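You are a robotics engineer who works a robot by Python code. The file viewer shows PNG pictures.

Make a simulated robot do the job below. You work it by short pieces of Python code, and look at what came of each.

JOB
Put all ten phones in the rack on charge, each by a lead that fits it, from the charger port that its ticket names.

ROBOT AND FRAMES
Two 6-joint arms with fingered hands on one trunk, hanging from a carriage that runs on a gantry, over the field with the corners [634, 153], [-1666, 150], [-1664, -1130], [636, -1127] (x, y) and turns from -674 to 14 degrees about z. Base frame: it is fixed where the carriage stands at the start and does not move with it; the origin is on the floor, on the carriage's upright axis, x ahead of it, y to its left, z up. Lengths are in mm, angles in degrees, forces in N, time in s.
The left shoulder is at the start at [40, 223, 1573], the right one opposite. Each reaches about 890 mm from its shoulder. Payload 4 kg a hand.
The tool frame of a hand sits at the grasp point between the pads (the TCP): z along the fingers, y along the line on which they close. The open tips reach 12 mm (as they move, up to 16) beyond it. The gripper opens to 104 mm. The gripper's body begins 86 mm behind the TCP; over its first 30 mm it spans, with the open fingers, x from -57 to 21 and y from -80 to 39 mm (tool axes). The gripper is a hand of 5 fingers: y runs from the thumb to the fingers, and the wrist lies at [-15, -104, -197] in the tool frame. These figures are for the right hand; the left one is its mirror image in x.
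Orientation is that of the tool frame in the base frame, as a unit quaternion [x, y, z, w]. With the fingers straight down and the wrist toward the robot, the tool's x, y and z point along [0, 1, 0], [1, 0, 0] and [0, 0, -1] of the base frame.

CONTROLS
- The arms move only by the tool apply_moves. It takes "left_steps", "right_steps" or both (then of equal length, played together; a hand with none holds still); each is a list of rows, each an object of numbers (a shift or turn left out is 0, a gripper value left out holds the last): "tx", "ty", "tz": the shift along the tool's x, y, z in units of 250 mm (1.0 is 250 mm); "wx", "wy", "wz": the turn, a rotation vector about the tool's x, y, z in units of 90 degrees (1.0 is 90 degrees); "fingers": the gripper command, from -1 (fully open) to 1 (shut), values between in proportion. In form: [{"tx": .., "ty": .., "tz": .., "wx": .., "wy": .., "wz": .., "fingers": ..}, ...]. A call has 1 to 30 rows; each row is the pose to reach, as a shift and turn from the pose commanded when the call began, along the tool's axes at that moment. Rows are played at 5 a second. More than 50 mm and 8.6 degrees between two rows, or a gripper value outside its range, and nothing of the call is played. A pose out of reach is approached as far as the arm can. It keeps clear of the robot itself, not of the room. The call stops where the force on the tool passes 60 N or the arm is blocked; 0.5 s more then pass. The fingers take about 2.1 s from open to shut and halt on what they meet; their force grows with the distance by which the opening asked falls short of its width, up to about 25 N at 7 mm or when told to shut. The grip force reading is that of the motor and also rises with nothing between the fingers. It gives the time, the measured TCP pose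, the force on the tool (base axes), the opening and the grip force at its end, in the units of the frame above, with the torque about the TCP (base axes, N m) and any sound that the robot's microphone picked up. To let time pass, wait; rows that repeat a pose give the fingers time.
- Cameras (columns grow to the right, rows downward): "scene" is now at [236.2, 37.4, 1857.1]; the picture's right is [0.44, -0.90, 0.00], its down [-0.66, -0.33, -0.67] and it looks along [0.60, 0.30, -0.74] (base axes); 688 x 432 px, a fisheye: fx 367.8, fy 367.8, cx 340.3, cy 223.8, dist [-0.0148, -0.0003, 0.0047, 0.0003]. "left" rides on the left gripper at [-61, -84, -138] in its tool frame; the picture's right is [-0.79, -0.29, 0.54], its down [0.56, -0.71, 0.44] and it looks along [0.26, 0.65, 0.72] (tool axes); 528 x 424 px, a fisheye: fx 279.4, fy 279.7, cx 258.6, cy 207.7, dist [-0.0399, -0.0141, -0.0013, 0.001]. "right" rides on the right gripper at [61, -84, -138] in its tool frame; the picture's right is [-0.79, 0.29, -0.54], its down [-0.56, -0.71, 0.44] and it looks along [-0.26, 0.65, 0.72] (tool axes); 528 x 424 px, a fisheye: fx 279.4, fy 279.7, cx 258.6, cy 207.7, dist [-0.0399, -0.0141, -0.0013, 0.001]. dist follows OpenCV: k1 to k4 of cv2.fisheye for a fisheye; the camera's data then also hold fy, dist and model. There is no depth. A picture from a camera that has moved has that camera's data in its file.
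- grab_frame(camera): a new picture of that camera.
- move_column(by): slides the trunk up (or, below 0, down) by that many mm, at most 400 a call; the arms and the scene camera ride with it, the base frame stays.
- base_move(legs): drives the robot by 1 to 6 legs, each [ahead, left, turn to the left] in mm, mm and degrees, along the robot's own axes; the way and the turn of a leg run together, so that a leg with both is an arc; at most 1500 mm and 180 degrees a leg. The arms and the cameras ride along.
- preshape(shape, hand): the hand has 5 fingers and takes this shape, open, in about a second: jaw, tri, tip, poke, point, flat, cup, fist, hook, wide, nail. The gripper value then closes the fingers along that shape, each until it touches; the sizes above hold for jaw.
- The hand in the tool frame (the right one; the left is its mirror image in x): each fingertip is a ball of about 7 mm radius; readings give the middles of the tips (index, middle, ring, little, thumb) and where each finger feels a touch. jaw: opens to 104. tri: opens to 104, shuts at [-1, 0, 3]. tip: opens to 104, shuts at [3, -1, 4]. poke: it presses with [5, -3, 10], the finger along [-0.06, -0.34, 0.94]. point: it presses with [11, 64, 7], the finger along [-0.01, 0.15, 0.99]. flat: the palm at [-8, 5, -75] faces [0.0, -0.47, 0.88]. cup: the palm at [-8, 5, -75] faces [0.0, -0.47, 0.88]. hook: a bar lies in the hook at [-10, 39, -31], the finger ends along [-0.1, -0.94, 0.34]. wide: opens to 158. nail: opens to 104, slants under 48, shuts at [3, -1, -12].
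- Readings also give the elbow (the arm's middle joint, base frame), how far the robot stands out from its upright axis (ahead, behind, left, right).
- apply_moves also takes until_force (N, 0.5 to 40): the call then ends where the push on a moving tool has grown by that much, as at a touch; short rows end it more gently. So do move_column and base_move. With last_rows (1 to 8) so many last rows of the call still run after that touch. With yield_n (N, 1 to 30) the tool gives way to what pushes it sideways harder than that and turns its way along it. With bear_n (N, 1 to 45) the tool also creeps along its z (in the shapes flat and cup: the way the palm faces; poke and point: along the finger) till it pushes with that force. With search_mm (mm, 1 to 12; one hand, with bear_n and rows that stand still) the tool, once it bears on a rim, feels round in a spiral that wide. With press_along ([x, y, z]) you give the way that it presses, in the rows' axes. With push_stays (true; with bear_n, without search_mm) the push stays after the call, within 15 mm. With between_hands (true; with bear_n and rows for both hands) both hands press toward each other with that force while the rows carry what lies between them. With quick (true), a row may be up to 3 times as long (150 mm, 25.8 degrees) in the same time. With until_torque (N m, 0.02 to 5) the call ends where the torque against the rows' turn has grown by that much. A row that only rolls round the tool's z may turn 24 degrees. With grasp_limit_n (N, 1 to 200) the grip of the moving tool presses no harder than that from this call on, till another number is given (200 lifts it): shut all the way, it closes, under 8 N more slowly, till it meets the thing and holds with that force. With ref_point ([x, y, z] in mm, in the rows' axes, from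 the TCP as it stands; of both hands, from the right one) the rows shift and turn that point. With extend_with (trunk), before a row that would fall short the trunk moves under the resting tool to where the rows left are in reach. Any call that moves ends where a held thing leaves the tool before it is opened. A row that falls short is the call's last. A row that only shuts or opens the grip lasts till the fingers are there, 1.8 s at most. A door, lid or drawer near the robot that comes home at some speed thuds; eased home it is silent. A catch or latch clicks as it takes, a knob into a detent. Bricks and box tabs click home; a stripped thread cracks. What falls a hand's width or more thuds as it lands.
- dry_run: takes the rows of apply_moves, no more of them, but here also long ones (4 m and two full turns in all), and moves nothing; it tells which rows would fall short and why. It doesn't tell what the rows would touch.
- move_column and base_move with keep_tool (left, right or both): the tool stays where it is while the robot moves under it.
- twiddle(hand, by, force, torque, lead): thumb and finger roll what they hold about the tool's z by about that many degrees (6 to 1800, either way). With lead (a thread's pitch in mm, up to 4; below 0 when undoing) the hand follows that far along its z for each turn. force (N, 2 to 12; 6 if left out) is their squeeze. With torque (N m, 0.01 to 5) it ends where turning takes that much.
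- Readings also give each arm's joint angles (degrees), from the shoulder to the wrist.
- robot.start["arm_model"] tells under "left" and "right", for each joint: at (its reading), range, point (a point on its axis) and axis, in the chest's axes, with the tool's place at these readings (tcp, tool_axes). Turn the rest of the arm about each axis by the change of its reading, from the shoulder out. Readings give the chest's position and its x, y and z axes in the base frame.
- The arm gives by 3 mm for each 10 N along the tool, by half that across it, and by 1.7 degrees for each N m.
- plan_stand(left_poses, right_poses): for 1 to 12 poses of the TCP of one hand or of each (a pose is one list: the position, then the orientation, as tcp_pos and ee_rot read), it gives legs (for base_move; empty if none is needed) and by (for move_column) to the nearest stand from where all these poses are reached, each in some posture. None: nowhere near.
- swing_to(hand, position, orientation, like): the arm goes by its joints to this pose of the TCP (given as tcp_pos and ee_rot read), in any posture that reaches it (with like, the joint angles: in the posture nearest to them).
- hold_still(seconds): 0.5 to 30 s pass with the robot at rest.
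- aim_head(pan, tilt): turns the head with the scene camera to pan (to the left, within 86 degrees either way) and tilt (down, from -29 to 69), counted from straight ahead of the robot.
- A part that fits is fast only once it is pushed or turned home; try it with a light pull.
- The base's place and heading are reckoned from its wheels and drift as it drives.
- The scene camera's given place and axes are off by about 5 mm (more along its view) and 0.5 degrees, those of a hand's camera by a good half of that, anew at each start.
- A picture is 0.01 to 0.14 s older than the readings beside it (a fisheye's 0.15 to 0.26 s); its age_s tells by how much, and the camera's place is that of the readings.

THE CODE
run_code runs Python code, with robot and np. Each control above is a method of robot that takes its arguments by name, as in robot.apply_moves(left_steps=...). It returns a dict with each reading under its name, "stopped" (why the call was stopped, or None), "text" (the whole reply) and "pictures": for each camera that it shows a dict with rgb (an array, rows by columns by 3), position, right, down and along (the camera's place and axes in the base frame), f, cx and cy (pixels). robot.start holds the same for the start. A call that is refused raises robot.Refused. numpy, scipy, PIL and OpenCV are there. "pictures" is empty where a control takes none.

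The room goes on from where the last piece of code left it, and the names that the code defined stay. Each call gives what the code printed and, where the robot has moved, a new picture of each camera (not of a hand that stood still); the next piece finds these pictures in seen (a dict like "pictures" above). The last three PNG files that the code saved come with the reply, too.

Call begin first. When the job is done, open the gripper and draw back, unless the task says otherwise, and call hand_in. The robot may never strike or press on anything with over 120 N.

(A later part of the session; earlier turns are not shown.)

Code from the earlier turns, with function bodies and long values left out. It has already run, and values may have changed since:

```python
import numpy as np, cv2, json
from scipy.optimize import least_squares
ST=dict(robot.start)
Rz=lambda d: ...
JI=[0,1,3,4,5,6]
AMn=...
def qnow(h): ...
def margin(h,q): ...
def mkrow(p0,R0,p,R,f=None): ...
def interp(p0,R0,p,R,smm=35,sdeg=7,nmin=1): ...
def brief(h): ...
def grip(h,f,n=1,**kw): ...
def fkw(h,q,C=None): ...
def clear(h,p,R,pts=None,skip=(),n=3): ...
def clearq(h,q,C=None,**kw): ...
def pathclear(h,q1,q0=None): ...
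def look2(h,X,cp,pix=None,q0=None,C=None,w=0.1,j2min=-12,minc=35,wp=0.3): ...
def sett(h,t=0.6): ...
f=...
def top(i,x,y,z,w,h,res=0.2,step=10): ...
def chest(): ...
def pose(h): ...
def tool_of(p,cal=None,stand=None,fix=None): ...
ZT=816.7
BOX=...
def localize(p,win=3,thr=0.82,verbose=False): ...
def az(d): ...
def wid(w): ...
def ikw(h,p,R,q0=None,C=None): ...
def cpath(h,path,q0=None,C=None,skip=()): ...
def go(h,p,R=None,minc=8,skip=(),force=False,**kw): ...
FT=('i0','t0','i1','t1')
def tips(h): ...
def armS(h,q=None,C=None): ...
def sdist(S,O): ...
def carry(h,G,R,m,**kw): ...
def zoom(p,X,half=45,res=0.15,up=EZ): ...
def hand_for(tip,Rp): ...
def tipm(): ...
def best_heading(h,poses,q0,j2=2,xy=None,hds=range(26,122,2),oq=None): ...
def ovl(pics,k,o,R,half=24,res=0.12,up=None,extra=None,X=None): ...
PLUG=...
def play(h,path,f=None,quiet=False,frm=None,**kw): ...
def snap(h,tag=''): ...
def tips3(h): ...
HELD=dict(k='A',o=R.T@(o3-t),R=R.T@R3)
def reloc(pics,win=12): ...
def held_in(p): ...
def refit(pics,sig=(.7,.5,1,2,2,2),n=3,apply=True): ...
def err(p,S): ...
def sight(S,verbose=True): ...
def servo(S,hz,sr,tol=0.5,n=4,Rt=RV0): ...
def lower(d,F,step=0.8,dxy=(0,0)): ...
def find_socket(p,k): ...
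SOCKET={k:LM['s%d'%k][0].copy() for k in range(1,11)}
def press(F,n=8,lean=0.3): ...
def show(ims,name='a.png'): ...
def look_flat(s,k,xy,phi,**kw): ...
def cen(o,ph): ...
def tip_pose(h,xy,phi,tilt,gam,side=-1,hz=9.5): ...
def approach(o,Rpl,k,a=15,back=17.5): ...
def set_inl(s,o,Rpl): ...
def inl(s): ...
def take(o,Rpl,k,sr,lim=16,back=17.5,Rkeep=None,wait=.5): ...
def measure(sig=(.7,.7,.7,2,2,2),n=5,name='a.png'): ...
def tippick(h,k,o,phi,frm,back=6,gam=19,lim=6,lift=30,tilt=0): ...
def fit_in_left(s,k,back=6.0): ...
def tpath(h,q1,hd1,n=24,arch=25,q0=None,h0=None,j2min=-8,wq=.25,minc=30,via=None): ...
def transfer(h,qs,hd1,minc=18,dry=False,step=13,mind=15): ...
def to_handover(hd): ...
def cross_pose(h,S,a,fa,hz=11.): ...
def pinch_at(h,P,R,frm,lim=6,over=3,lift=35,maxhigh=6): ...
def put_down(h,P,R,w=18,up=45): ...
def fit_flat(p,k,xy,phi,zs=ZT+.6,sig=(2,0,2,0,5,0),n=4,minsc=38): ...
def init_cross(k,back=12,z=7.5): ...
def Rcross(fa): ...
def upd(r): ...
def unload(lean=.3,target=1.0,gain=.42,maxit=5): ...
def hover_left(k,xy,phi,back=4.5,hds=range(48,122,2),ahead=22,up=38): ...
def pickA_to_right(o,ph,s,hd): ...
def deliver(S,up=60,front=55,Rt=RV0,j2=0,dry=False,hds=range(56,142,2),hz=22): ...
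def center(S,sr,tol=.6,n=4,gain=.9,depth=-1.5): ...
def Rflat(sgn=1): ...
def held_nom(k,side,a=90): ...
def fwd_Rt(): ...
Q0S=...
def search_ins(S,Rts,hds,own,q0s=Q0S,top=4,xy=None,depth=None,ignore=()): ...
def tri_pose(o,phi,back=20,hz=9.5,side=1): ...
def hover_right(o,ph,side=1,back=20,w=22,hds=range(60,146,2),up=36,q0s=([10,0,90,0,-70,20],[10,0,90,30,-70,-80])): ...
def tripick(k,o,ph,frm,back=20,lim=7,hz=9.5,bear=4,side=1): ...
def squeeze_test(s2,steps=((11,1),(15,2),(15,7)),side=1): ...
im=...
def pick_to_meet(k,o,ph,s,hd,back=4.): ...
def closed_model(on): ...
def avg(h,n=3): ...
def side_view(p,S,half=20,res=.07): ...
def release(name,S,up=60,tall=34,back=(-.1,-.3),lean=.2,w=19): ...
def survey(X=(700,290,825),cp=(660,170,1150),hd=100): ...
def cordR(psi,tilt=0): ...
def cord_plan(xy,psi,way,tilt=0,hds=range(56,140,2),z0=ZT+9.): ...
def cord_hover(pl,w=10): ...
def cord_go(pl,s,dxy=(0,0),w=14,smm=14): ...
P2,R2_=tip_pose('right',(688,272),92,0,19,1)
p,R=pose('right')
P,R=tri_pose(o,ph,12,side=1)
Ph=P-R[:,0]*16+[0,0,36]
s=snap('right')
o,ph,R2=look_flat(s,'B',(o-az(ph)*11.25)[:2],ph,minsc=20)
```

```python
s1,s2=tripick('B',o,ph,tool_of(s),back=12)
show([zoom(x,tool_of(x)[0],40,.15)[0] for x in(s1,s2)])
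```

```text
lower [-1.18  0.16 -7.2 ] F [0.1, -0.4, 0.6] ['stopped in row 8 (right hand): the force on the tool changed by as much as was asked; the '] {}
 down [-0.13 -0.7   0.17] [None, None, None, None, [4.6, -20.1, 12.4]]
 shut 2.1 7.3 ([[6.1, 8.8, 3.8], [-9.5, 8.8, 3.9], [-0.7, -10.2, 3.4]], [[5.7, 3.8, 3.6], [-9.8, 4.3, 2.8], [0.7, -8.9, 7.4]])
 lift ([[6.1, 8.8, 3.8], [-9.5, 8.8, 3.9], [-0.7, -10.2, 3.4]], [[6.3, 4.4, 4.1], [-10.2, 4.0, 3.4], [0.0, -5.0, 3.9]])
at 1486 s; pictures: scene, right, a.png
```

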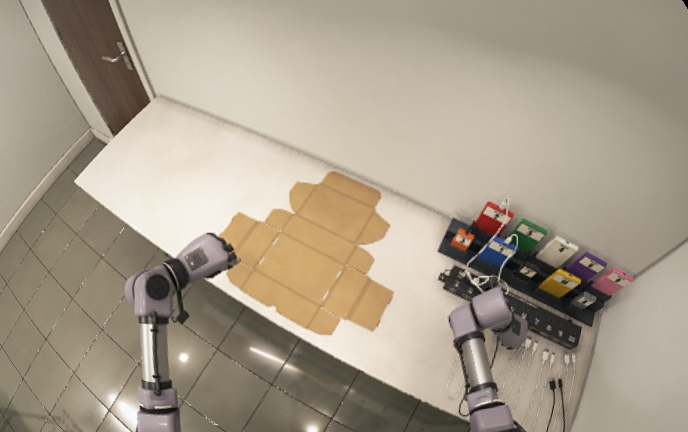

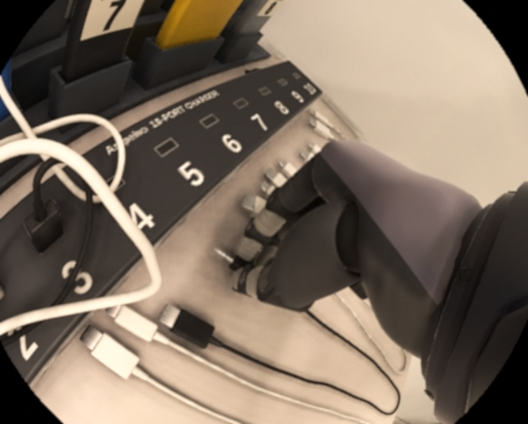

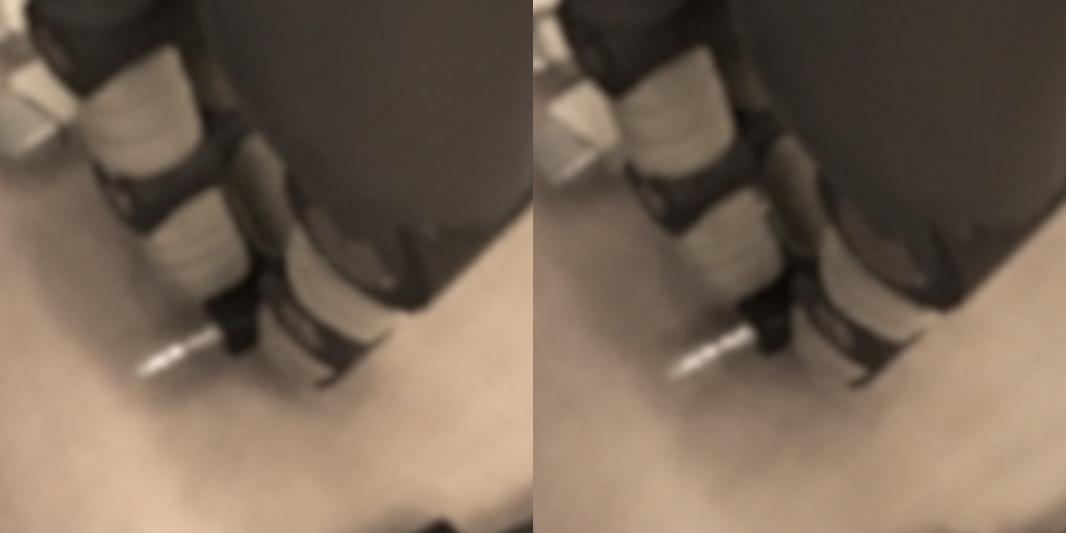

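```python
grip('right',1,4,grasp_limit_n=14); sett('right',1); print(tips3('right'),ST['right_grip_width'],ST['right_grip_force'])
p,R=pose('right'); play('right',interp(p,R,p+[0,-20,45],R,smm=12)); sett('right',.6); print(tips3('right'))
sr=snap('right'); localize(sr,3); init_cross('B'); o2,R2=refit([sr],sig=(1.5,1,2,4,4,3),n=5); print(HELD,tipm())
show([ovl([sr],'B',o2,R2,24,.08)])
S=SOCKET[7].copy()
for dz in(0,):
    out=search_ins(S,[Rcross(fa) for fa in(60,70,80,90,100)],range(80,126,4),('ph7',),top=8)
```

```text
([[6.1, 8.8, 3.8], [-10.7, 8.8, 3.2], [-0.7, -10.2, 3.4]], [[6.2, 4.3, 4.3], [-10.1, 4.3, 3.1], [-0.2, -4.9, 3.2]]) 2.4 14.3
([[6.1, 8.8, 3.8], [-10.2, 8.4, 3.3], [-0.7, -10.2, 3.4]], [[6.0, 3.8, 3.3], [-10.0, 4.0, 3.0], [0.2, -4.7, 4.3]])
 refit [ 0.07  0.05 -0.29 -0.27  1.88 -0.24] [np.float64(34.0), np.float64(34.0), np.float64(34.0), np.float64(34.0)]
{'k': 'B', 'o': array([10.11, -0.63,  8.06]), 'R': array([[-0.03,  0.02,  1.  ],
       [ 0.  , -1.  ,  0.02],
       [ 1.  ,  0.  ,  0.03]])} [23.6  -0.36  8.5 ]
     12 2 108 [ 15.   9.  42. -21.  34. -64.] (27, 'ph1', 'm')
     13 2 104 [ 20.   6.  35. -26.  37. -63.] (27, 'ph1', 'm')
     15 2 112 [ 10.  12.  48. -14.  31. -66.] (27, 'ph1', 'm')
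     17 2 100 [ 25.   3.  27. -29.  40. -64.] (27, 'ph1', 'm')
     18 2 116 [  6.  15.  54.  -6.  29. -70.] (27, 'ph1', 'm')
     19 3 116 [  8.  19.  44. -21.  42. -55.] (23, 'chg', 'cam')
     20 3 120 [  3.  22.  49. -13.  40. -58.] (23, 'chg', 'cam')
     21 3 112 [ 14.  16.  38. -27.  44. -54.] (23, 'chg', 'cam')
at 1490 s; pictures: scene, right, a.png
```

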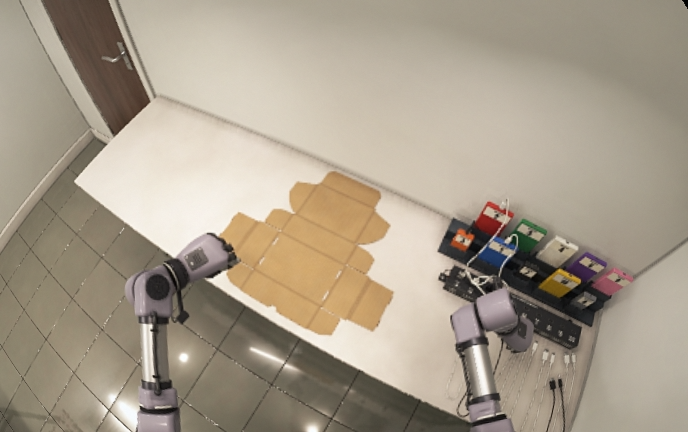

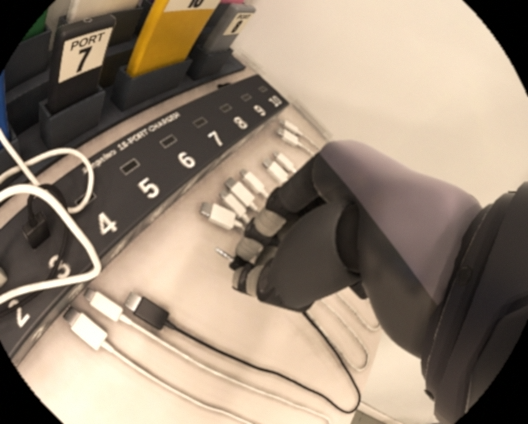

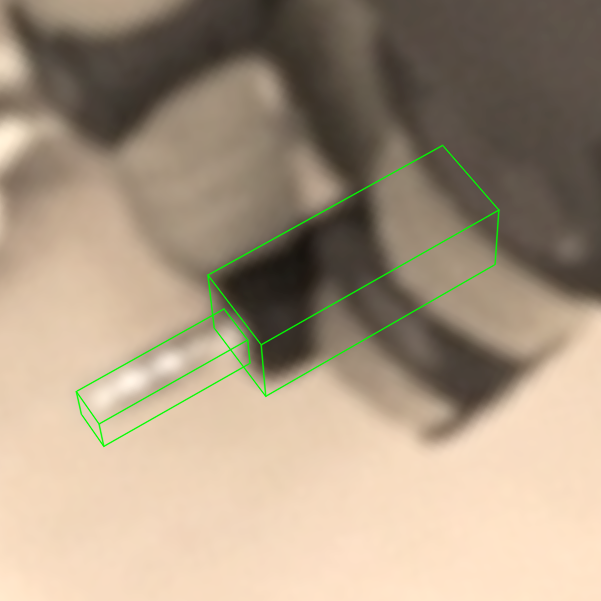

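```python
def search_ins(S,Rts,hds,own,q0s=Q0S,top=4,xy=None,dz=0,ignore=(),sign=0):
    out=[]; c=chest()[0].copy(); c[2]+=dz
    if xy is not None: c[:2]=xy
    for j,Rt in enumerate(Rts):
        P,R=hand_for(S-[0,0,PLUG[HELD['k']]['shell'][2]],Rt); fw=R[:,2]*[1,1,0]; P2=P+[0,0,45]-fw*30
        for hd in hds:
            C=(c,Rz(hd)); seen_=[]
            for q0 in q0s:
                q,e=ikw('right',P,R,q0,C)
                if e>1 or any(np.abs(q-x).max()<3 for x in seen_) or sign*q[4]<0: continue
                seen_.append(q); q2,e2=ikw('right',P2,R,q,C); cl=[c_ for c_ in clearq('right',q,C,skip=FT,n=6) if c_[1] not in own and c_[1] not in ignore][0]
                if e2>1 or min(q[1],q2[1])<-8 or min(margin('right',q),margin('right',q2))<8 or min(abs(q[4]),abs(q2[4]))<15 or min(q[2],q2[2])<22: continue
                out.append((abs(q[1]-5)*.5+max(0,35-cl[0])+max(0,35-abs(q[4]))+max(0,45-q[2])*.5,j,hd,np.round(q),cl))
    out.sort(key=lambda a:a[0]); [print('    ',int(x[0]),*x[1:]) for x in out[:top]]; return out
for dz in(0,-70,-130):
    for sg in(-1,1):
        print(dz,sg); out=search_ins(S,[Rcross(fa) for fa in(60,70,80,90,100)],range(80,126,6),('ph7',),top=3,dz=dz,sign=sg)
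```

```text
0 -1
     21 3 110 [ 14.  25.  52. 141. -37. 148.] (23, 'chg', 'cam')
     34 4 110 [ 20.  27.  41. 135. -52. 151.] (13, 'chg', 'cam')
     35 4 116 [ 12.  33.  47. 146. -49. 149.] (13, 'chg', 'cam')
0 1
     13 2 110 [ 13.  11.  45. -18.  33. -65.] (27, 'ph1', 'm')
     13 2 104 [ 20.   6.  35. -26.  37. -63.] (27, 'ph1', 'm')
     18 2 116 [  6.  15.  54.  -6.  29. -70.] (27, 'ph1', 'm')
-70 -1
     41 2 122 [  -9.   40.   74. -155.  -19.  107.] (27, 'ph1', 'm')
     48 1 122 [  -7.   34.   72. -130.  -20.   78.] (16, 'ph1', 'i2')
     50 0 122 [  -4.   26.   70. -111.  -25.   53.] (5, 'ph1', 'i2')
-70 1
     14 3 98 [ 21.   8.  44. -54.  40. -36.] (23, 'chg', 'cam')
     15 2 98 [ 18.   3.  51. -47.  28. -44.] (27, 'ph1', 'm')
     15 3 104 [ 15.  13.  52. -47.  37. -36.] (23, 'chg', 'cam')
-130 -1
     12 3 92 [  21.    6.   77.   80.  -37. -163.] (23, 'chg', 'cam')
     18 2 92 [  18.   -0.   81.   65.  -27. -154.] (27, 'ph1', 'm')
     18 3 98 [  16.   13.   84.   83.  -32. -158.] (23, 'chg', 'cam')
-130 1
     12 3 92 [ 24.   4.  51. -71.  39. -21.] (23, 'chg', 'cam')
     14 3 98 [ 18.  10.  59. -65.  36. -19.] (23, 'chg', 'cam')
     16 3 86 [ 29.  -1.  43. -74.  42. -24.] (23, 'chg', 'cam')
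at 1490 s; pictures: none, as the robot has not moved
```

```python
def wsolve(h,w,G,q0,C=None,j2min=-8):
    rg=AMn[h]['rg'][JI][:3].copy(); rg[:,0]+=5; rg[:,1]-=5; rg[1,0]=j2min; rg[2,0]=15
    s=least_squares(lambda x:fkw(h,np.r_[x,w],C)[0]-G,np.clip(q0[:3],rg[:,0]+.1,rg[:,1]-.1),bounds=(rg[:,0],rg[:,1])); return np.r_[s.x,w]
def wpath(h,way,q0,C=None,n=8,verbose=True):
    qs=[np.array(q0,float)]; g0=fkw(h,qs[0],C)[0]
    for w,G in way:
        w0=qs[-1][3:]; w=np.array(w,float); G=np.array(G,float); m=max(2,int(max(np.abs(w-w0).max()/n,np.linalg.norm(G-g0)/30)))
        for t in np.linspace(0,1,m+1)[1:]: qs.append(wsolve(h,w0+(w-w0)*t,g0+(G-g0)*t,qs[-1],C))
        g0=G
    if verbose:
        for q in qs[::3]+[qs[-1]]:
            p,R,_=fkw(h,q,C); print(np.round(q),np.round(p),'x',R[:,0].round(2),'z',R[:,2].round(2),clearq(h,q,C,n=1))
    return qs
hd=108; C=(chest()[0],Rz(hd)); fa=80; Rt=Rcross(fa)
Ppre,Rpre=hand_for(S+[0,0,50]-az(fa)*55,Rt); qpre,e=ikw('right',Ppre,Rpre,[15,9,42,-21,34,-64],C); print(np.round(qpre),e,Ppre,brief('right'))
qa=wsolve('right',np.array([-25,-95,95.]),np.array([690,240,945.]),qnow('right'),C); print(qa)
qs=wpath('right',[((qpre[3],-80,qpre[5]),(700,250,960)),((qpre[3],-20,qpre[5]),(690,300,1000)),(qpre[3:],Ppre)],qa,C)
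```

```text
[ -1.   9.  74. -29.  18. -53.] 0.038044392860480565 [ 670.51  391.06 1009.97] right: p=[686.97 266.81 880.99] F=[-0.6, 0.3, 0.7] w=2.1 gf=14.1 q=[  0.7   8.2  82.3 -26.4 -96.  109.9] stop=None
[  3.76  -2.46  96.26 -25.   -95.    95.  ]
[  4.  -2.  96. -25. -95.  95.] [690. 240. 945.] x [-0.19  0.97  0.13] z [-0.28  0.07 -0.96] [(109, 'chg', 'i0')]
[  5.  -2.  95. -26. -92.  70.] [692. 242. 947.] x [-0.57  0.82 -0.  ] z [-0.17 -0.12 -0.98] [(108, 'chg', 'i0')]
[  6.  -2.  94. -26. -90.  46.] [693. 243. 950.] x [-0.84  0.53 -0.15] z [ 0.01 -0.26 -0.97] [(107, 'chg', 'i1')]
[  7.  -3.  93. -27. -88.  21.] [695. 245. 952.] x [-0.95  0.14 -0.29] z [ 0.24 -0.31 -0.92] [(105, 'chg', 'i1')]
[  7.  -5.  93. -28. -85.  -3.] [697. 247. 955.] x [-0.87 -0.27 -0.4 ] z [ 0.47 -0.26 -0.84] [(105, 'chg', 'i1')]
[  7.  -6.  93. -29. -82. -28.] [698. 248. 957.] x [-0.64 -0.62 -0.46] z [ 0.65 -0.11 -0.75] [(107, 'chg', 'i1')]
[  5.  -8.  94. -29. -80. -53.] [700. 250. 960.] x [-0.28 -0.84 -0.47] z [ 0.76  0.11 -0.64] [(112, 'chg', 'i1')]
[ -6.  -8. 103. -29. -54. -53.] [696. 271. 977.] x [-0.22 -0.65 -0.73] z [ 0.66  0.45 -0.6 ] [(114, 'chg', 'i0')]
[-12.  -4. 102. -29. -29. -53.] [691. 293. 994.] x [-0.12 -0.44 -0.89] z [ 0.55  0.72 -0.43] [(122, 'A3', 'i1')]
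[ -9.   5.  89. -29.  -1. -53.] [ 680.  346. 1005.] x [ 0.   -0.19 -0.98] z [ 0.34  0.92 -0.18] [(99, 'ph1', 'i0')]
[ -1.   9.  74. -29.  18. -53.] [ 671.  391. 1010.] x [ 0.01 -0.04 -1.  ] z [ 0.18  0.98 -0.03] [(59, 'ph1', 'i0')]
at 1490 s; pictures: none, as the robot has not moved
```

```python
print(JI,{k:v for k,v in ST.items() if 'joint' in k})
transfer('right',tpath('right',qa,108,arch=0),108,step=20)
def playq(h,qs,**kw):
    ps=[fkw(h,q)[:2] for q in qs]; p0,R0=pose(h); d0=p0-ps[0][0]; path=[]; m_=len(ps)-1
    for j,(a,b) in enumerate(zip(ps,ps[1:])): path+=interp(a[0]+d0*(1-j/m_),a[1],b[0]+d0*(1-(j+1)/m_),b[1],30,7.5)
    r=play(h,path,**kw); print(' q',qnow(h),'aim',np.round(qs[-1])); return r
qs=wpath('right',[((qpre[3],-80,qpre[5]),(700,250,960)),((qpre[3],-25,qpre[5]),(690,300,1000))],qnow('right'),verbose=False)
playq('right',qs); sett('right',.5); print(brief('right'),tips3('right'))
```

```text
[0, 1, 3, 4, 5, 6] {'left_joint angles': [10.5, 12.4, 0.0, 95.1, 60.5, -60.3, -80.2], 'right_joint angles': [0.7, 8.2, 0.0, 82.3, -26.4, -96.0, 109.9], "right joints allow a turn about the tool's z of": [40.0, -250.0], "left joints allow a turn about the tool's z of": [110.0, -80.0]}
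 plan [[613, 272, 914], [758, 226, 914], [690, 240, 945]] (53, 'chg', 'i0') 376 j2 -2
 q [-11.8  -2.6 101.  -30.1 -24.4 -52.8] aim [-12.  -2. 101. -29. -25. -53.]
right: p=[689.94 300.12 999.9 ] F=[0.5, -1.2, -0.4] w=2.4 gf=13.8 q=[-11.8  -2.6 101.  -30.  -24.5 -52.9] stop=None ([[6.1, 8.8, 3.8], [-9.8, 8.8, 3.7], [-0.7, -10.2, 3.4]], [[6.9, 3.8, 3.7], [-10.1, 3.6, 3.0], [0.4, -4.6, 3.9]])
at 1507 s; pictures: scene, right, left
```

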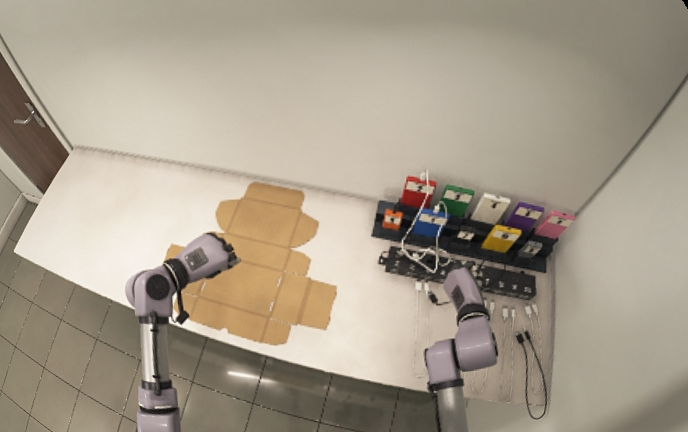

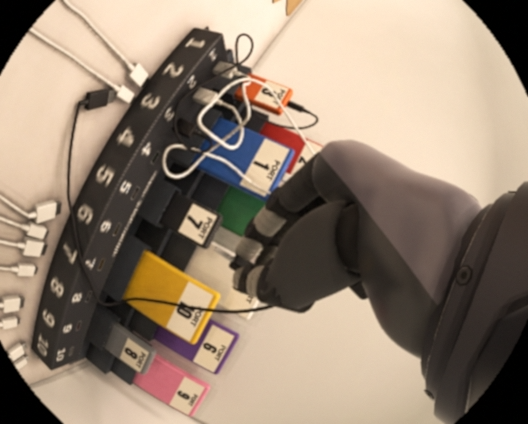

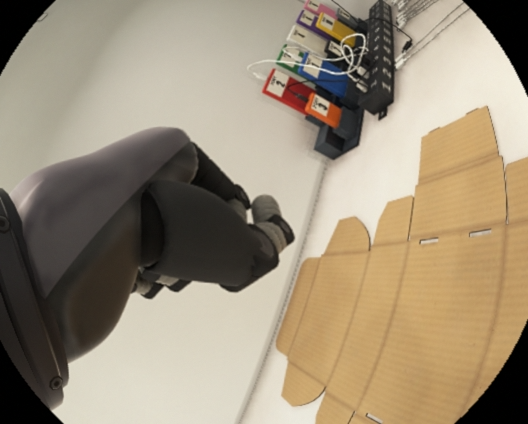

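```python
sr=snap('right'); reloc([sr,snap('left')]); o2,R2=refit([sr],sig=(.7,.5,1,2,2,2)); print(tipm())
Ppre,Rpre=hand_for(S+[0,0,42]-az(fa)*40,Rt); qpre,e=ikw('right',Ppre,Rpre,[15,9,42,-21,34,-64]); print(np.round(qpre),e)
qs=wpath('right',[((-30,12,-53),(682,362,1012)),(qpre[3:],Ppre)],qnow('right'),n=5)
p0,R0=pose('right'); rows=[mkrow(p0,R0,*fkw('right',q)[:2]) for q in qs[1:]]
print(robot.dry_run(right_steps=rows)['text'])
```

```text
stand [-1.99 -0.23  0.05] n [17, 3] rms 0.48
 refit [-0.24 -0.35  0.33  1.19 -0.18  0.7 ] [np.float64(39.6), np.float64(39.6), np.float64(39.2)]
[23.91  0.59  8.18]
[  2.  10.  70. -29.  20. -53.] 0.017893274617141144
[-12.  -3. 101. -30. -24. -53.] [ 687.  303. 1002.] x [-0.09 -0.39 -0.92] z [ 0.52  0.77 -0.37] [(121, 'A3', 'i1')]
[-11.   3.  94. -30.  -9. -53.] [ 685.  328. 1007.] x [ 0.   -0.25 -0.97] z [ 0.4   0.89 -0.23] [(112, 'A3', 'i1')]
[ -8.   8.  86. -30.   7. -53.] [ 683.  354. 1011.] x [ 0.06 -0.11 -0.99] z [ 0.26  0.96 -0.09] [(95, 'ph1', 'i0')]
[  2.  10.  70. -29.  20. -53.] [ 674.  406. 1002.] x [ 0.04 -0.04 -1.  ] z [ 0.17  0.99 -0.03] [(49, 'ph1', 'i0')]
[  2.  10.  70. -29.  20. -53.] [ 674.  406. 1002.] x [ 0.04 -0.04 -1.  ] z [ 0.17  0.99 -0.03] [(49, 'ph1', 'i0')]
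every row is in reach
right fingertips at the last pose, as now bent (base frame): [[666.0, 415.0, 1001.0], [666.0, 415.0, 1016.0], [666.0, 346.0, 1036.0], [669.0, 340.0, 1052.0], [685.0, 411.0, 1007.0]]
at 1507 s; pictures: scene
```

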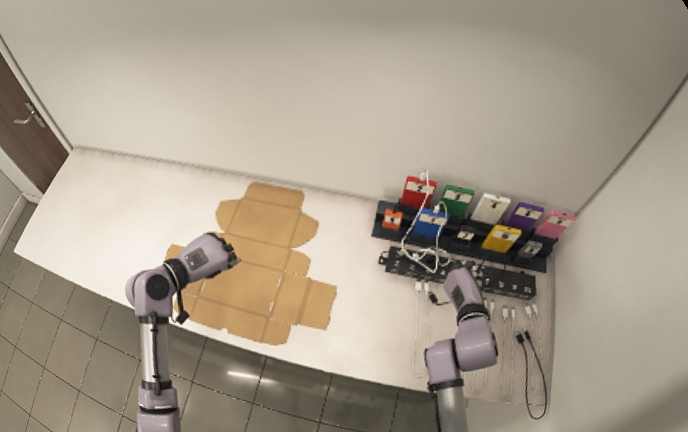

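```python
playq('right',qs[:8]); print(brief('right'))
assert qnow('right')[4]>5
playq('right',qs[7:]); sr,e=sight(S); print(brief('right'),tips3('right')); m=find_socket(sr,7)
```

```text
q [ -6.5   9.4  82.5 -30.4  11.8 -52.9] aim [ -7.  10.  83. -30.  12. -53.]
right: p=[ 681.29  363.94 1013.29] F=[0.7, -0.4, -0.5] w=2.4 gf=13.9 q=[ -6.5   9.4  82.5 -30.4  11.8 -52.9] stop=None
 q [  1.6  10.2  69.9 -29.4  20.2 -53.1] aim [  2.  10.  70. -29.  20. -53.]
 tip-socket [ -7.5  -41.98  41.61] tilt [ 0.16  0.13 80.06]
right: p=[ 673.15  404.17 1001.59] F=[-0.1, 0.7, -0.5] w=2.4 gf=14.4 q=[  1.5  10.2  70.  -29.5  20.1 -52.9] stop=None ([[6.1, 8.8, 3.8], [-9.8, 8.8, 3.7], [-0.7, -10.2, 3.4]], [[5.7, 4.7, 3.9], [-9.5, 4.1, 3.0], [0.3, -4.8, 3.4]])
 socket None ticket (array([-0.1,  0. ,  0. ]), 0.99)
at 1510 s; pictures: scene, right
```

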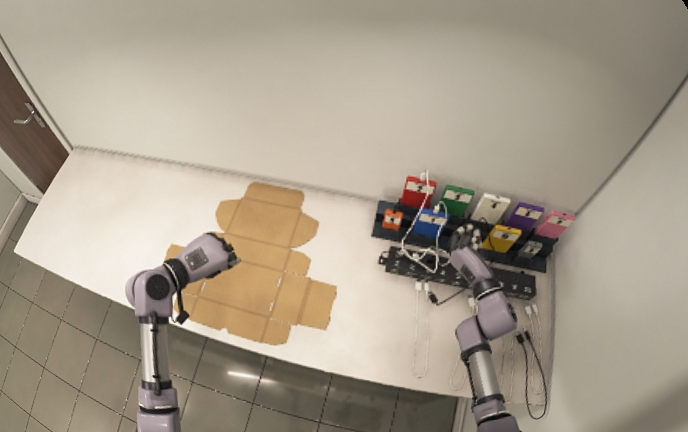

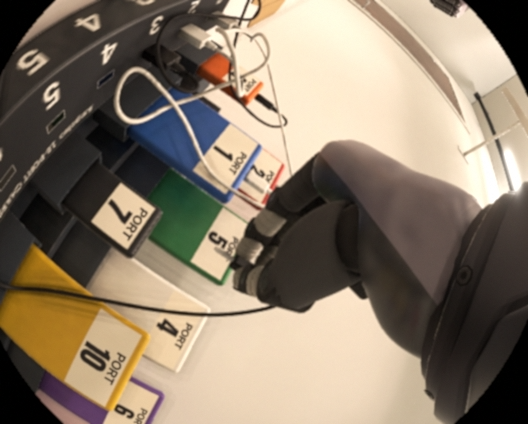

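```python
BOX['loops']=[[480,335,858],[640,450,960]]
X=S+[-4,-20,25]
for cp in[(520,250,1010),(540,270,1040),(500,300,1060)]:
  for q0 in([10,12,95,60,-60,-80],[52,-8,27,121,-57,-162],[30,0,60,-60,-40,60]):
    q=look2('left',X,cp,q0=q0,j2min=-9); print('   ',pathclear('left',q),int(sdist(armS('left',q),armS('right')).min()))
```

```text
look left q [  43.   -9.    8.  150.  -57. -154.] tcp [ 371.  379. 1016.] cam [394. 209. 997.] pix [533. 191.] [(101, 'table', 'wrist')]
    (96, 'table', 'wrist') 226
look left q [  43.   -9.    8.  150.  -58. -154.] tcp [ 371.  379. 1017.] cam [394. 209. 997.] pix [533. 191.] [(101, 'table', 'wrist')]
    (96, 'table', 'wrist') 226
look left q [  36.   -9.   21. -147.   44.  166.] tcp [404. 261. 862.] cam [ 382.  226. 1029.] pix [470.  34.] [(33, 'table', 'i0')]
    (33, 'table', 'i0') 230
look left q [  45.   -9.    8.  150.  -58. -153.] tcp [ 365.  396. 1048.] cam [ 388.  227. 1020.] pix [552. 213.] [(121, 'table', 'wrist')]
    (112, 'table', 'wrist') 224
look left q [  45.   -9.    8.  150.  -58. -153.] tcp [ 365.  396. 1049.] cam [ 388.  227. 1020.] pix [553. 213.] [(121, 'table', 'wrist')]
    (112, 'table', 'wrist') 224
look left q [  43.   -9.   11. -147.   46.  166.] tcp [407. 256. 869.] cam [ 380.  237. 1039.] pix [464.  29.] [(38, 'table', 'l')]
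    (38, 'table', 'l') 228
look left q [  49.   -9.    8.  149.  -52. -153.] tcp [ 352.  427. 1073.] cam [ 377.  258. 1048.] pix [574. 204.] [(109, 'back', 'i0')]
    (109, 'back', 'i0') 226
look left q [  49.   -9.    8.  149.  -53. -154.] tcp [ 352.  427. 1075.] cam [ 377.  258. 1048.] pix [575. 203.] [(110, 'back', 'i0')]
    (110, 'back', 'i0') 226
look left q [  47.   -9.    9. -147.   43.  166.] tcp [391. 294. 898.] cam [ 372.  262. 1067.] pix [479.  68.] [(69, 'table', 'i0')]
    (69, 'table', 'i0') 230
at 1510 s; pictures: none, as the robot has not moved
```

```python
pn,Rn=hand_for(S,Rt); print(cpath('right',[(pn+[0,0,20],Rn),(pn,Rn),(pn-[0,0,12],Rn)],skip=FT),clear('right',pn-[0,0,12],Rn,skip=FT,n=5))
carry('right',S+[0,-4,24],Rn,tipm(),minc=3); sr,e=sight(S)
o2,R2=refit([sr],sig=(.6,.4,.8,1.5,1.5,1.5)); print(tipm())
sr=servo(S,4,sr,Rt=Rt,tol=.4,n=3); print(brief('right'),tips3('right'),sr['fix']); find_socket(sr,7)
o2,R2=refit([sr],sig=(.6,.4,.8,1.5,1.5,1.5),apply=False)
im,f,g=zoom(sr,S,30,.08); cv2.circle(im,tuple(np.round(f(S)).astype(int)),4,(255,0,0),-1)
show([im,ovl([sr],'B',*held_in(sr),24,.08)])
```

```text
{'E': np.float64(0.2), 'j2': 10, 'mg': 33, 'cl': (-15, 'loops', 'i3'), 'q': array([ 14.,  10.,  44., -22.,  33., -63.])} [(-15, 'loops', 'i3'), (27, 'ph1', 'm'), (27, 'ph7', 'm'), (33, 'chg', 'cam'), (40, 'A3', 'i3')]
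Traceback (most recent call last):
  File "code243", line 2, in <module>
    carry('right',S+[0,-4,24],Rn,tipm(),minc=3); sr,e=sight(S)
    ~~~~~^^^^^^^^^^^^^^^^^^^^^^^^^^^^^^^^^^^^^^
  File "code38", line 31, in carry
    if ck['E']>2 or ck['j2']<-12.5 or ck['cl'][0]<kw.pop('minc',8): raise Exception(f'carry refused {ck}')
                                                                    ^^^^^^^^^^^^^^^^^^^^^^^^^^^^^^^^^^^^^^
Exception: carry refused {'E': np.float64(0.0), 'j2': 11, 'mg': 34, 'cl': (0, 'loops', 'i3'), 'q': array([  9.,  11.,  57., -27.,  26., -56.])}
at 1510 s; pictures: none, as the robot has not moved
```

```python
BOX.pop('loops')
carry('right',S+[0,-4,24],Rn,tipm(),minc=3); sr,e=sight(S)
o2,R2=refit([sr],sig=(.6,.4,.8,1.5,1.5,1.5)); print(tipm())
sr=servo(S,4,sr,Rt=Rt,tol=.4,n=3); print(brief('right'),tips3('right'),sr['fix']); find_socket(sr,7)
o2,R2=refit([sr],sig=(.6,.4,.8,1.5,1.5,1.5),apply=False)
im,f,g=zoom(sr,S,30,.08); cv2.circle(im,tuple(int(v) for v in np.round(f(S))),4,(255,0,0),-1)
show([im,ovl([sr],'B',*held_in(sr),24,.08)])
```

```text
tip-socket [-0.85 -5.36 24.11] tilt [ 0.12  0.11 80.06]
 refit [ 0.3   0.27 -0.21 -1.    0.66 -0.2 ] [np.float64(26.2), np.float64(26.2), np.float64(26.2)]
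[23.71 -0.19  8.8 ]
 tip-socket [ 0.19 -0.32  4.02] tilt [-0.14 -0.67 79.7 ]
right: p=[680.08 444.52 965.92] F=[-0.7, 0.7, 0.0] w=2.4 gf=13.9 q=[ 12.2  10.   49.9 -23.3  29.1 -60.3] stop=None ([[6.1, 8.8, 3.8], [-9.8, 8.8, 3.7], [-0.7, -10.2, 3.4]], [[7.2, 4.4, 4.1], [-11.0, 4.2, 3.4], [-0.4, -5.1, 3.7]]) [-0.3   0.02 -0.91  0.06  0.   -0.12]
 socket None ticket (array([-0.08,  0.  , -0.03]), 0.95)
 refit [-0.22 -0.23  0.4   0.8  -0.13  0.51] [np.float64(32.3), np.float64(32.2), np.float64(31.7)]
at 1513 s; pictures: scene, right, a.png
```

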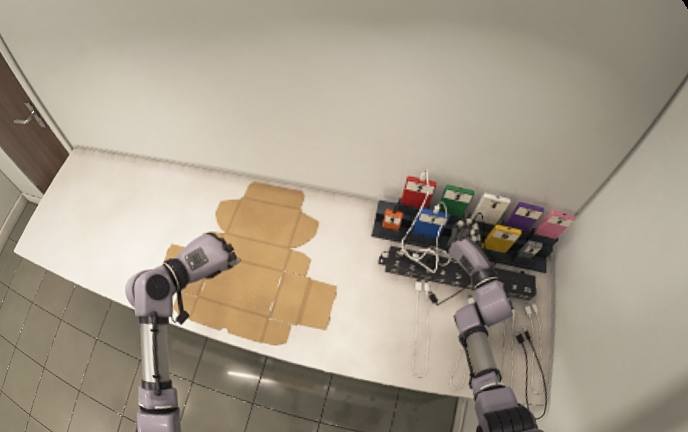

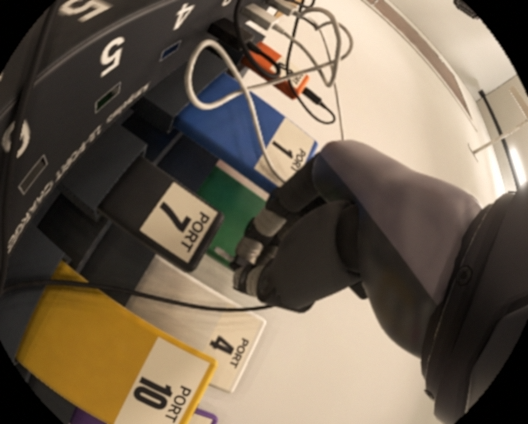

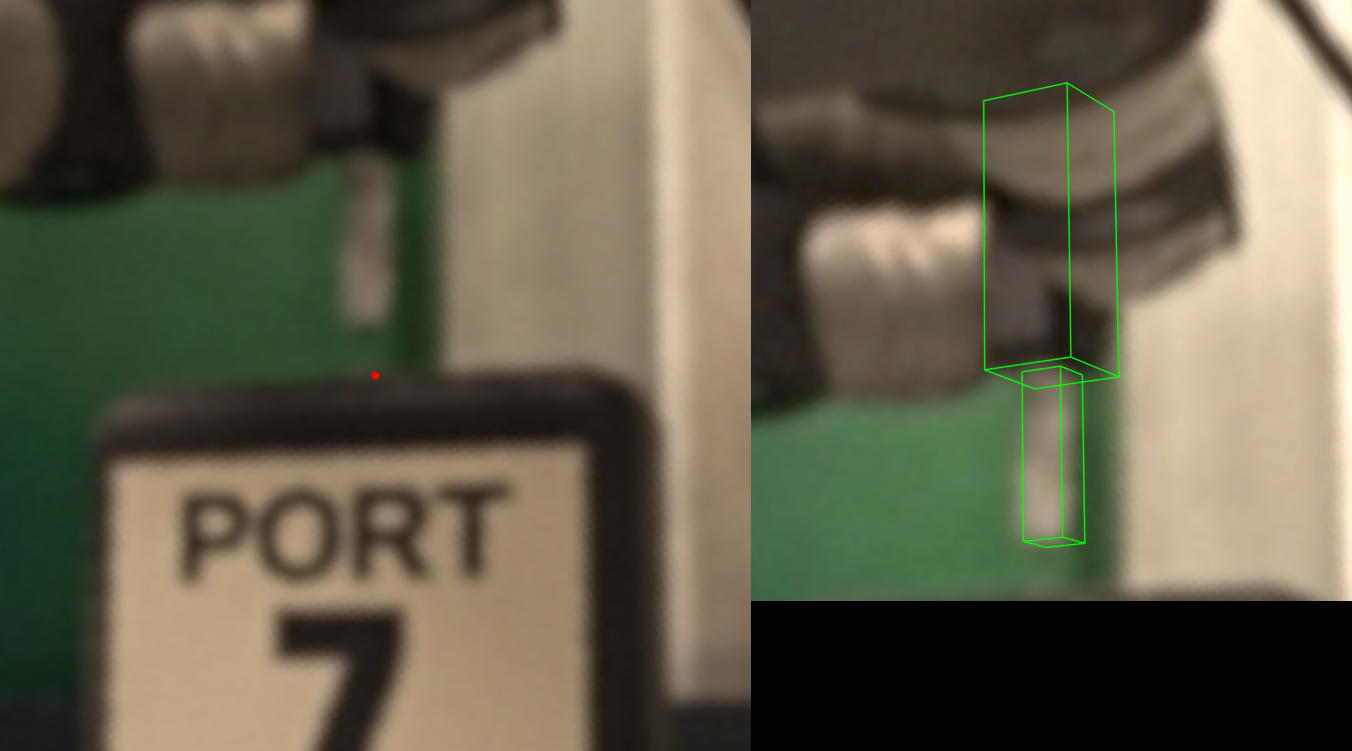

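```python
o2,R2=refit([sr],sig=(.6,.4,.8,1.5,1.5,1.5)); print(tipm()); err(sr,S)
sr=servo(S,3,sr,Rt=Rt,tol=.35,n=2)
lower(12,3); sr,e=sight(S); print(tips3('right'))
im,f,g=zoom(sr,S,30,.08); cv2.circle(im,tuple(int(v) for v in np.round(f(S))),4,(255,0,0),-1); show([im])
```

```text
refit [-0.22 -0.23  0.4   0.8  -0.13  0.51] [np.float64(32.3), np.float64(32.2), np.float64(31.7)]
[24.11  0.45  8.54]
 tip-socket [-0.48 -0.48  3.62] tilt [ 0.45 -0.   79.19]
 tip-socket [0.75 0.68 2.1 ] tilt [-0.06  0.26 80.21]
 tip-socket [0.65 0.58 3.02] tilt [-0.07  0.28 80.22]
 lower [-0.6   1.04 -8.59] F [-0.9, 0.4, 1.2] ['stopped in row 13 (right hand): the force on the tool changed by as much as was asked; the'] {}
 tip-socket [-0.09  1.33 -4.21] tilt [ 0.01  0.27 80.29]
([[6.1, 8.8, 3.8], [-9.8, 8.8, 3.7], [-0.7, -10.2, 3.4]], [[6.3, 5.2, 4.4], [-10.1, 3.5, 3.0], [-0.2, -5.0, 3.9]])
at 1519 s; pictures: scene, right, a.png
```

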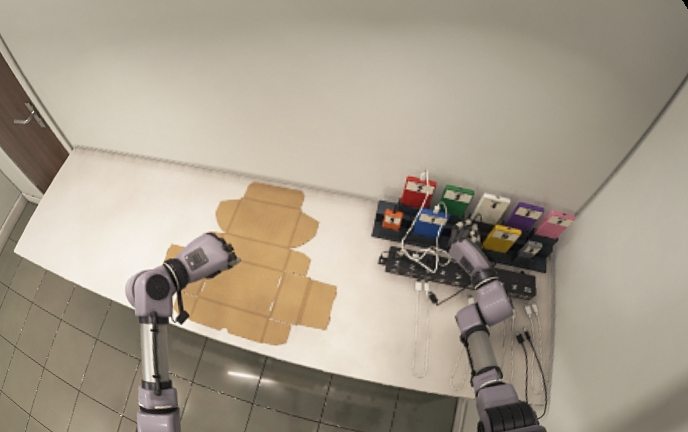

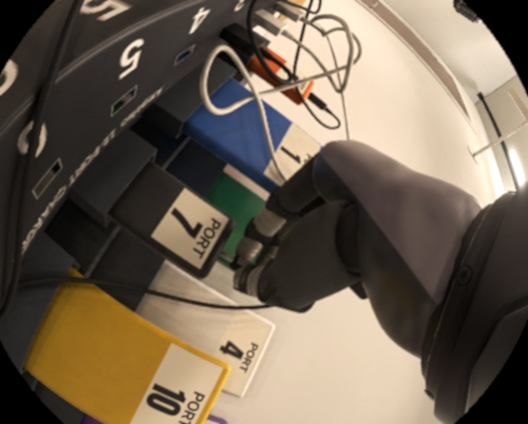

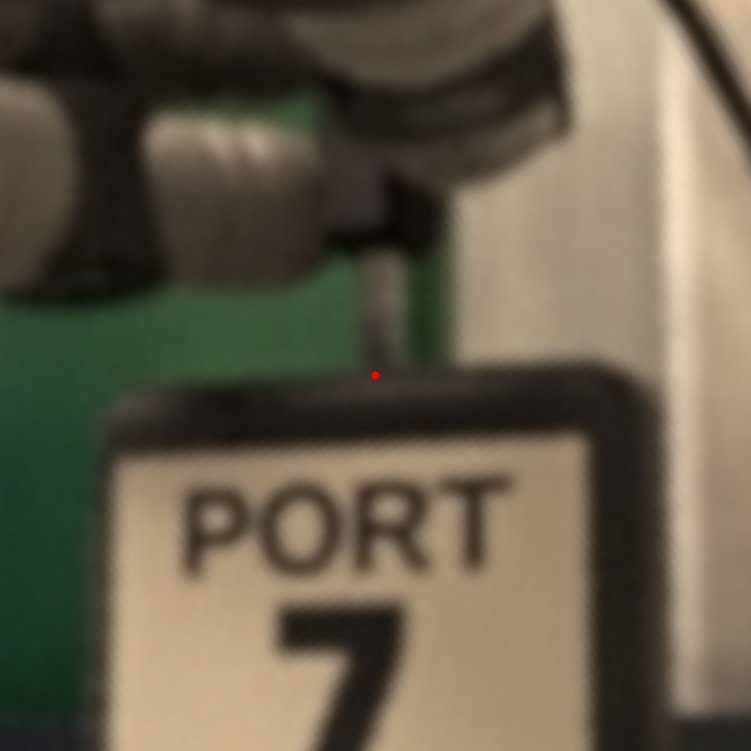

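```python
press(14,lean=.25); sr,e=sight(S); print(tips3('right'),ST['right_contact_force'])
im,f,g=zoom(sr,S,30,.08); cv2.circle(im,tuple(int(v) for v in np.round(f(S))),4,(255,0,0),-1); show([im])
```

```text
!! heard snap at 1520.5
 press 14 [-0.21 -2.47 -8.37] F [-1.4, -0.3, 10.7] ['heard: snap']
 tip-socket [ -0.55   1.25 -13.5 ] tilt [ 1.05 -0.16 80.22]
([[6.1, 8.8, 3.8], [-10.4, 8.1, 4.4], [0.5, -10.3, 3.4]], [[8.4, 6.7, 3.3], [-9.2, 3.2, 3.4], [-0.4, -4.5, 3.6]]) [-1.4, -0.1, 10.7]
at 1521 s; pictures: scene, right, a.png
```

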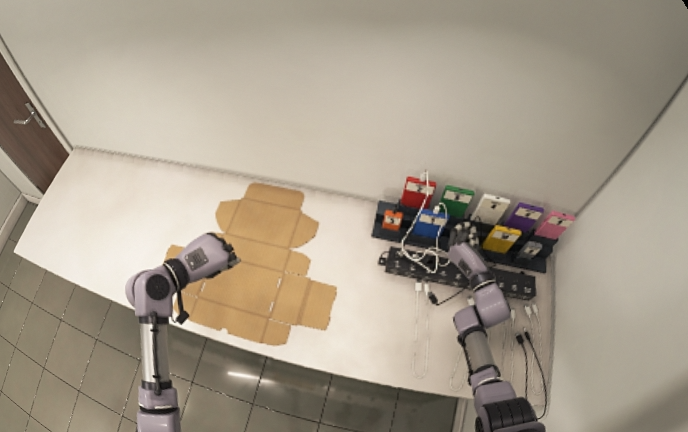

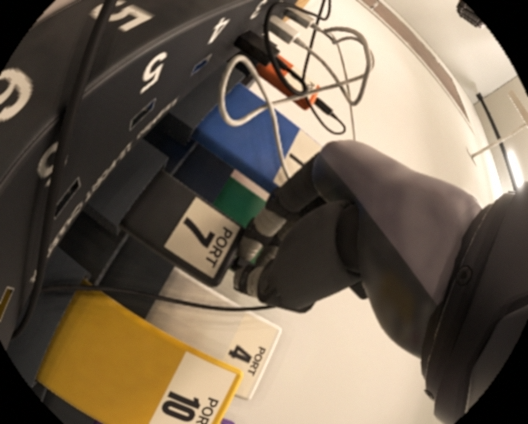

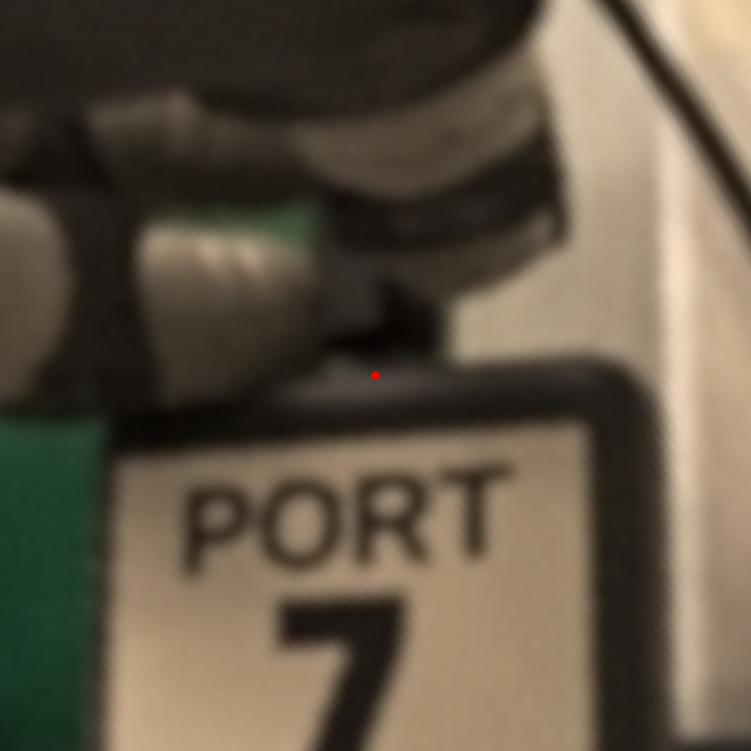

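```python
unload(.25); grip('right',wid(15),2); sr,e=sight(S)
im0,f,g=zoom(sr,S,20,.07); cv2.circle(im0,tuple(int(v) for v in np.round(f(S))),3,(255,0,0),-1)
sr=servo(S,-6.5,sr,Rt=Rt,tol=.5,n=2); print(ST['right_touch'])
im1,f,g=zoom(sr,S,20,.07); cv2.circle(im1,tuple(int(v) for v in np.round(f(S))),3,(255,0,0),-1)
show([im0,im1])
```

```text
unloaded [ 0.  -0.1  1. ] 3
 tip-socket [  0.08  -0.8  -12.6 ] tilt [ 0.15  0.12 79.91]
 tip-socket [ 0.88 -0.61 -6.97] tilt [ 0.05  0.06 79.83]
 tip-socket [ 0.1   0.34 -6.65] tilt [-0.12 -0.18 80.09]
None
at 1529 s; pictures: scene, right, a.png
```

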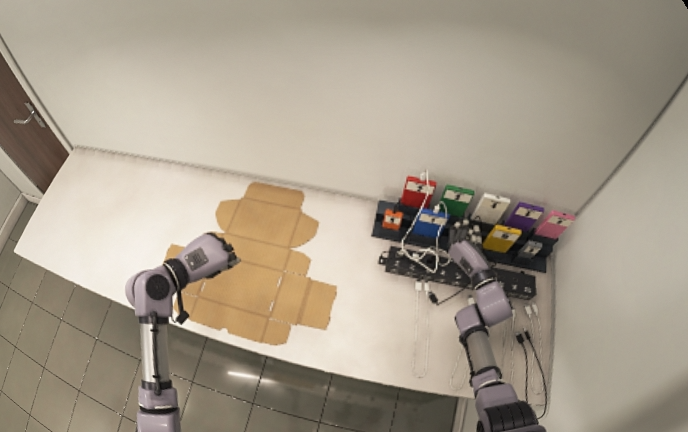

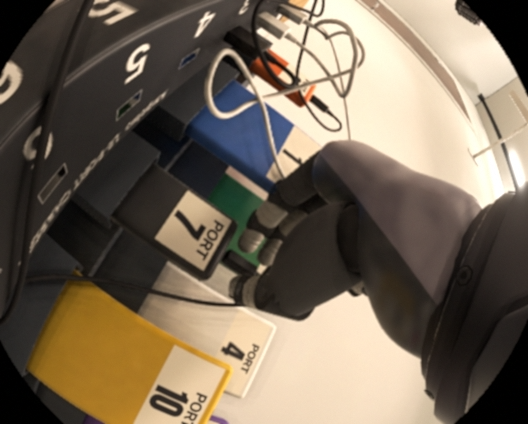

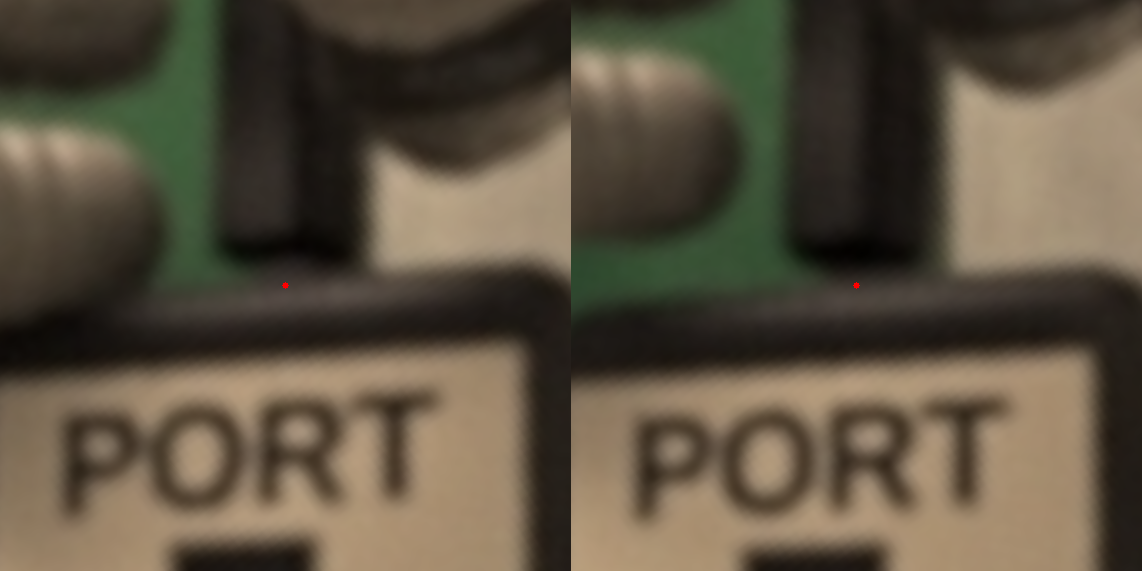

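```python
grip('right',1,5,grasp_limit_n=17); sett('right',.5); print(tips3('right'))
press(18,lean=.2); sr,e=sight(S); print(tips3('right'),ST['right_contact_force'])
im2,f,g=zoom(sr,S,20,.07); cv2.circle(im2,tuple(int(v) for v in np.round(f(S))),3,(255,0,0),-1)
unload(.2); grip('right',wid(17),2); sr,e=sight(S)
im3,f,g=zoom(sr,S,20,.07); cv2.circle(im3,tuple(int(v) for v in np.round(f(S))),3,(255,0,0),-1)
show([im2,im3])
```

```text
([[5.7, 10.4, 4.6], [-10.3, 9.1, 4.3], [-0.3, -9.2, 3.3]], [[6.5, 6.1, 2.1], [-7.3, 4.2, 3.9], [0.3, -4.5, 2.9]])
 press 18 [-2.81  2.26 -5.8 ] F [0.0, -0.6, 17.7] []
 tip-socket [ -0.85   2.8  -10.94] tilt [ 1.15 -0.7  80.42]
([[6.4, 10.0, 3.9], [-10.3, 9.1, 4.3], [-1.6, -9.1, 3.0]], [[7.0, 5.0, 3.5], [-10.3, 4.8, 3.6], [-2.2, -3.6, 3.1]]) [1.1, -2.3, 17.2]
 unloaded [0.6 1.1 2.2] 3
 tip-socket [ 0.14 -0.51 -9.52] tilt [-0.19 -0.12 80.22]
at 1540 s; pictures: scene, right, a.png
```

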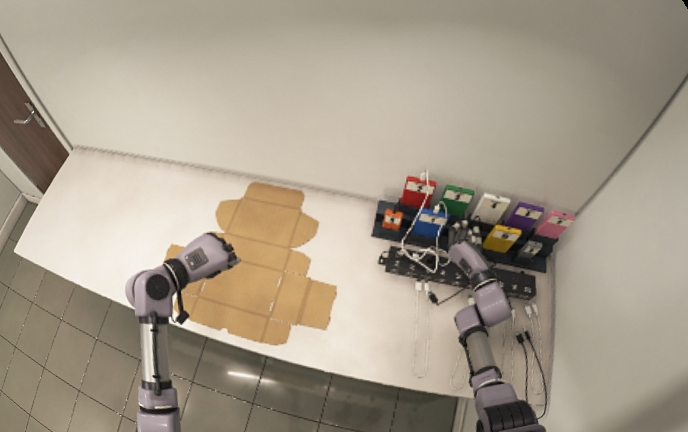

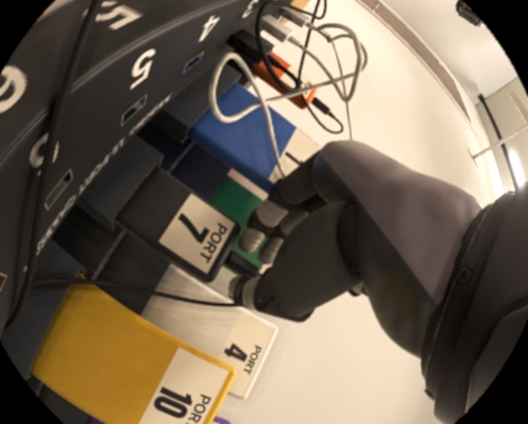

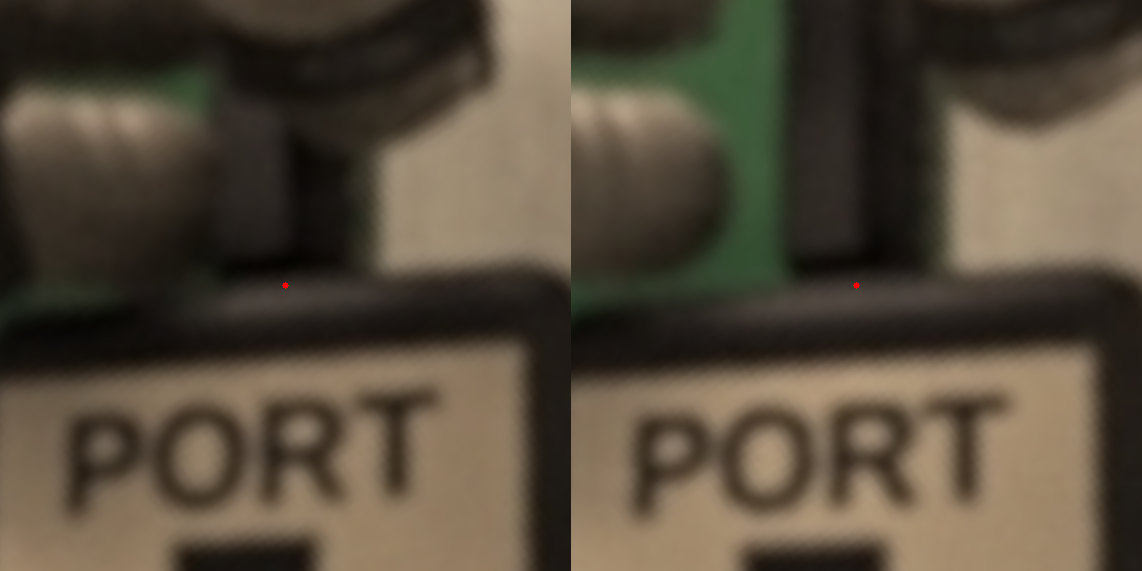

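```python
BOX['B7']=[[S[0]-5,S[1]-5,S[2]],[S[0]+5,S[1]+5,S[2]+42]]
p,R=pose('right'); play('right',[(p-az(fa)*d+[0,0,z],R) for d,z in((5,2),(12,4),(22,8),(34,18),(48,32),(60,45))],until_force=4); sett('right',.5); print(brief('right'),ST['right_touch'])
```

```text
right: p=[670.98 386.44 997.56] F=[0.3, -0.2, 0.1] w=17.7 gf=0.0 q=[ -1.2   9.8  72.4 -29.4  20.1 -53.2] stop=None None
at 1544 s; pictures: scene, right
```

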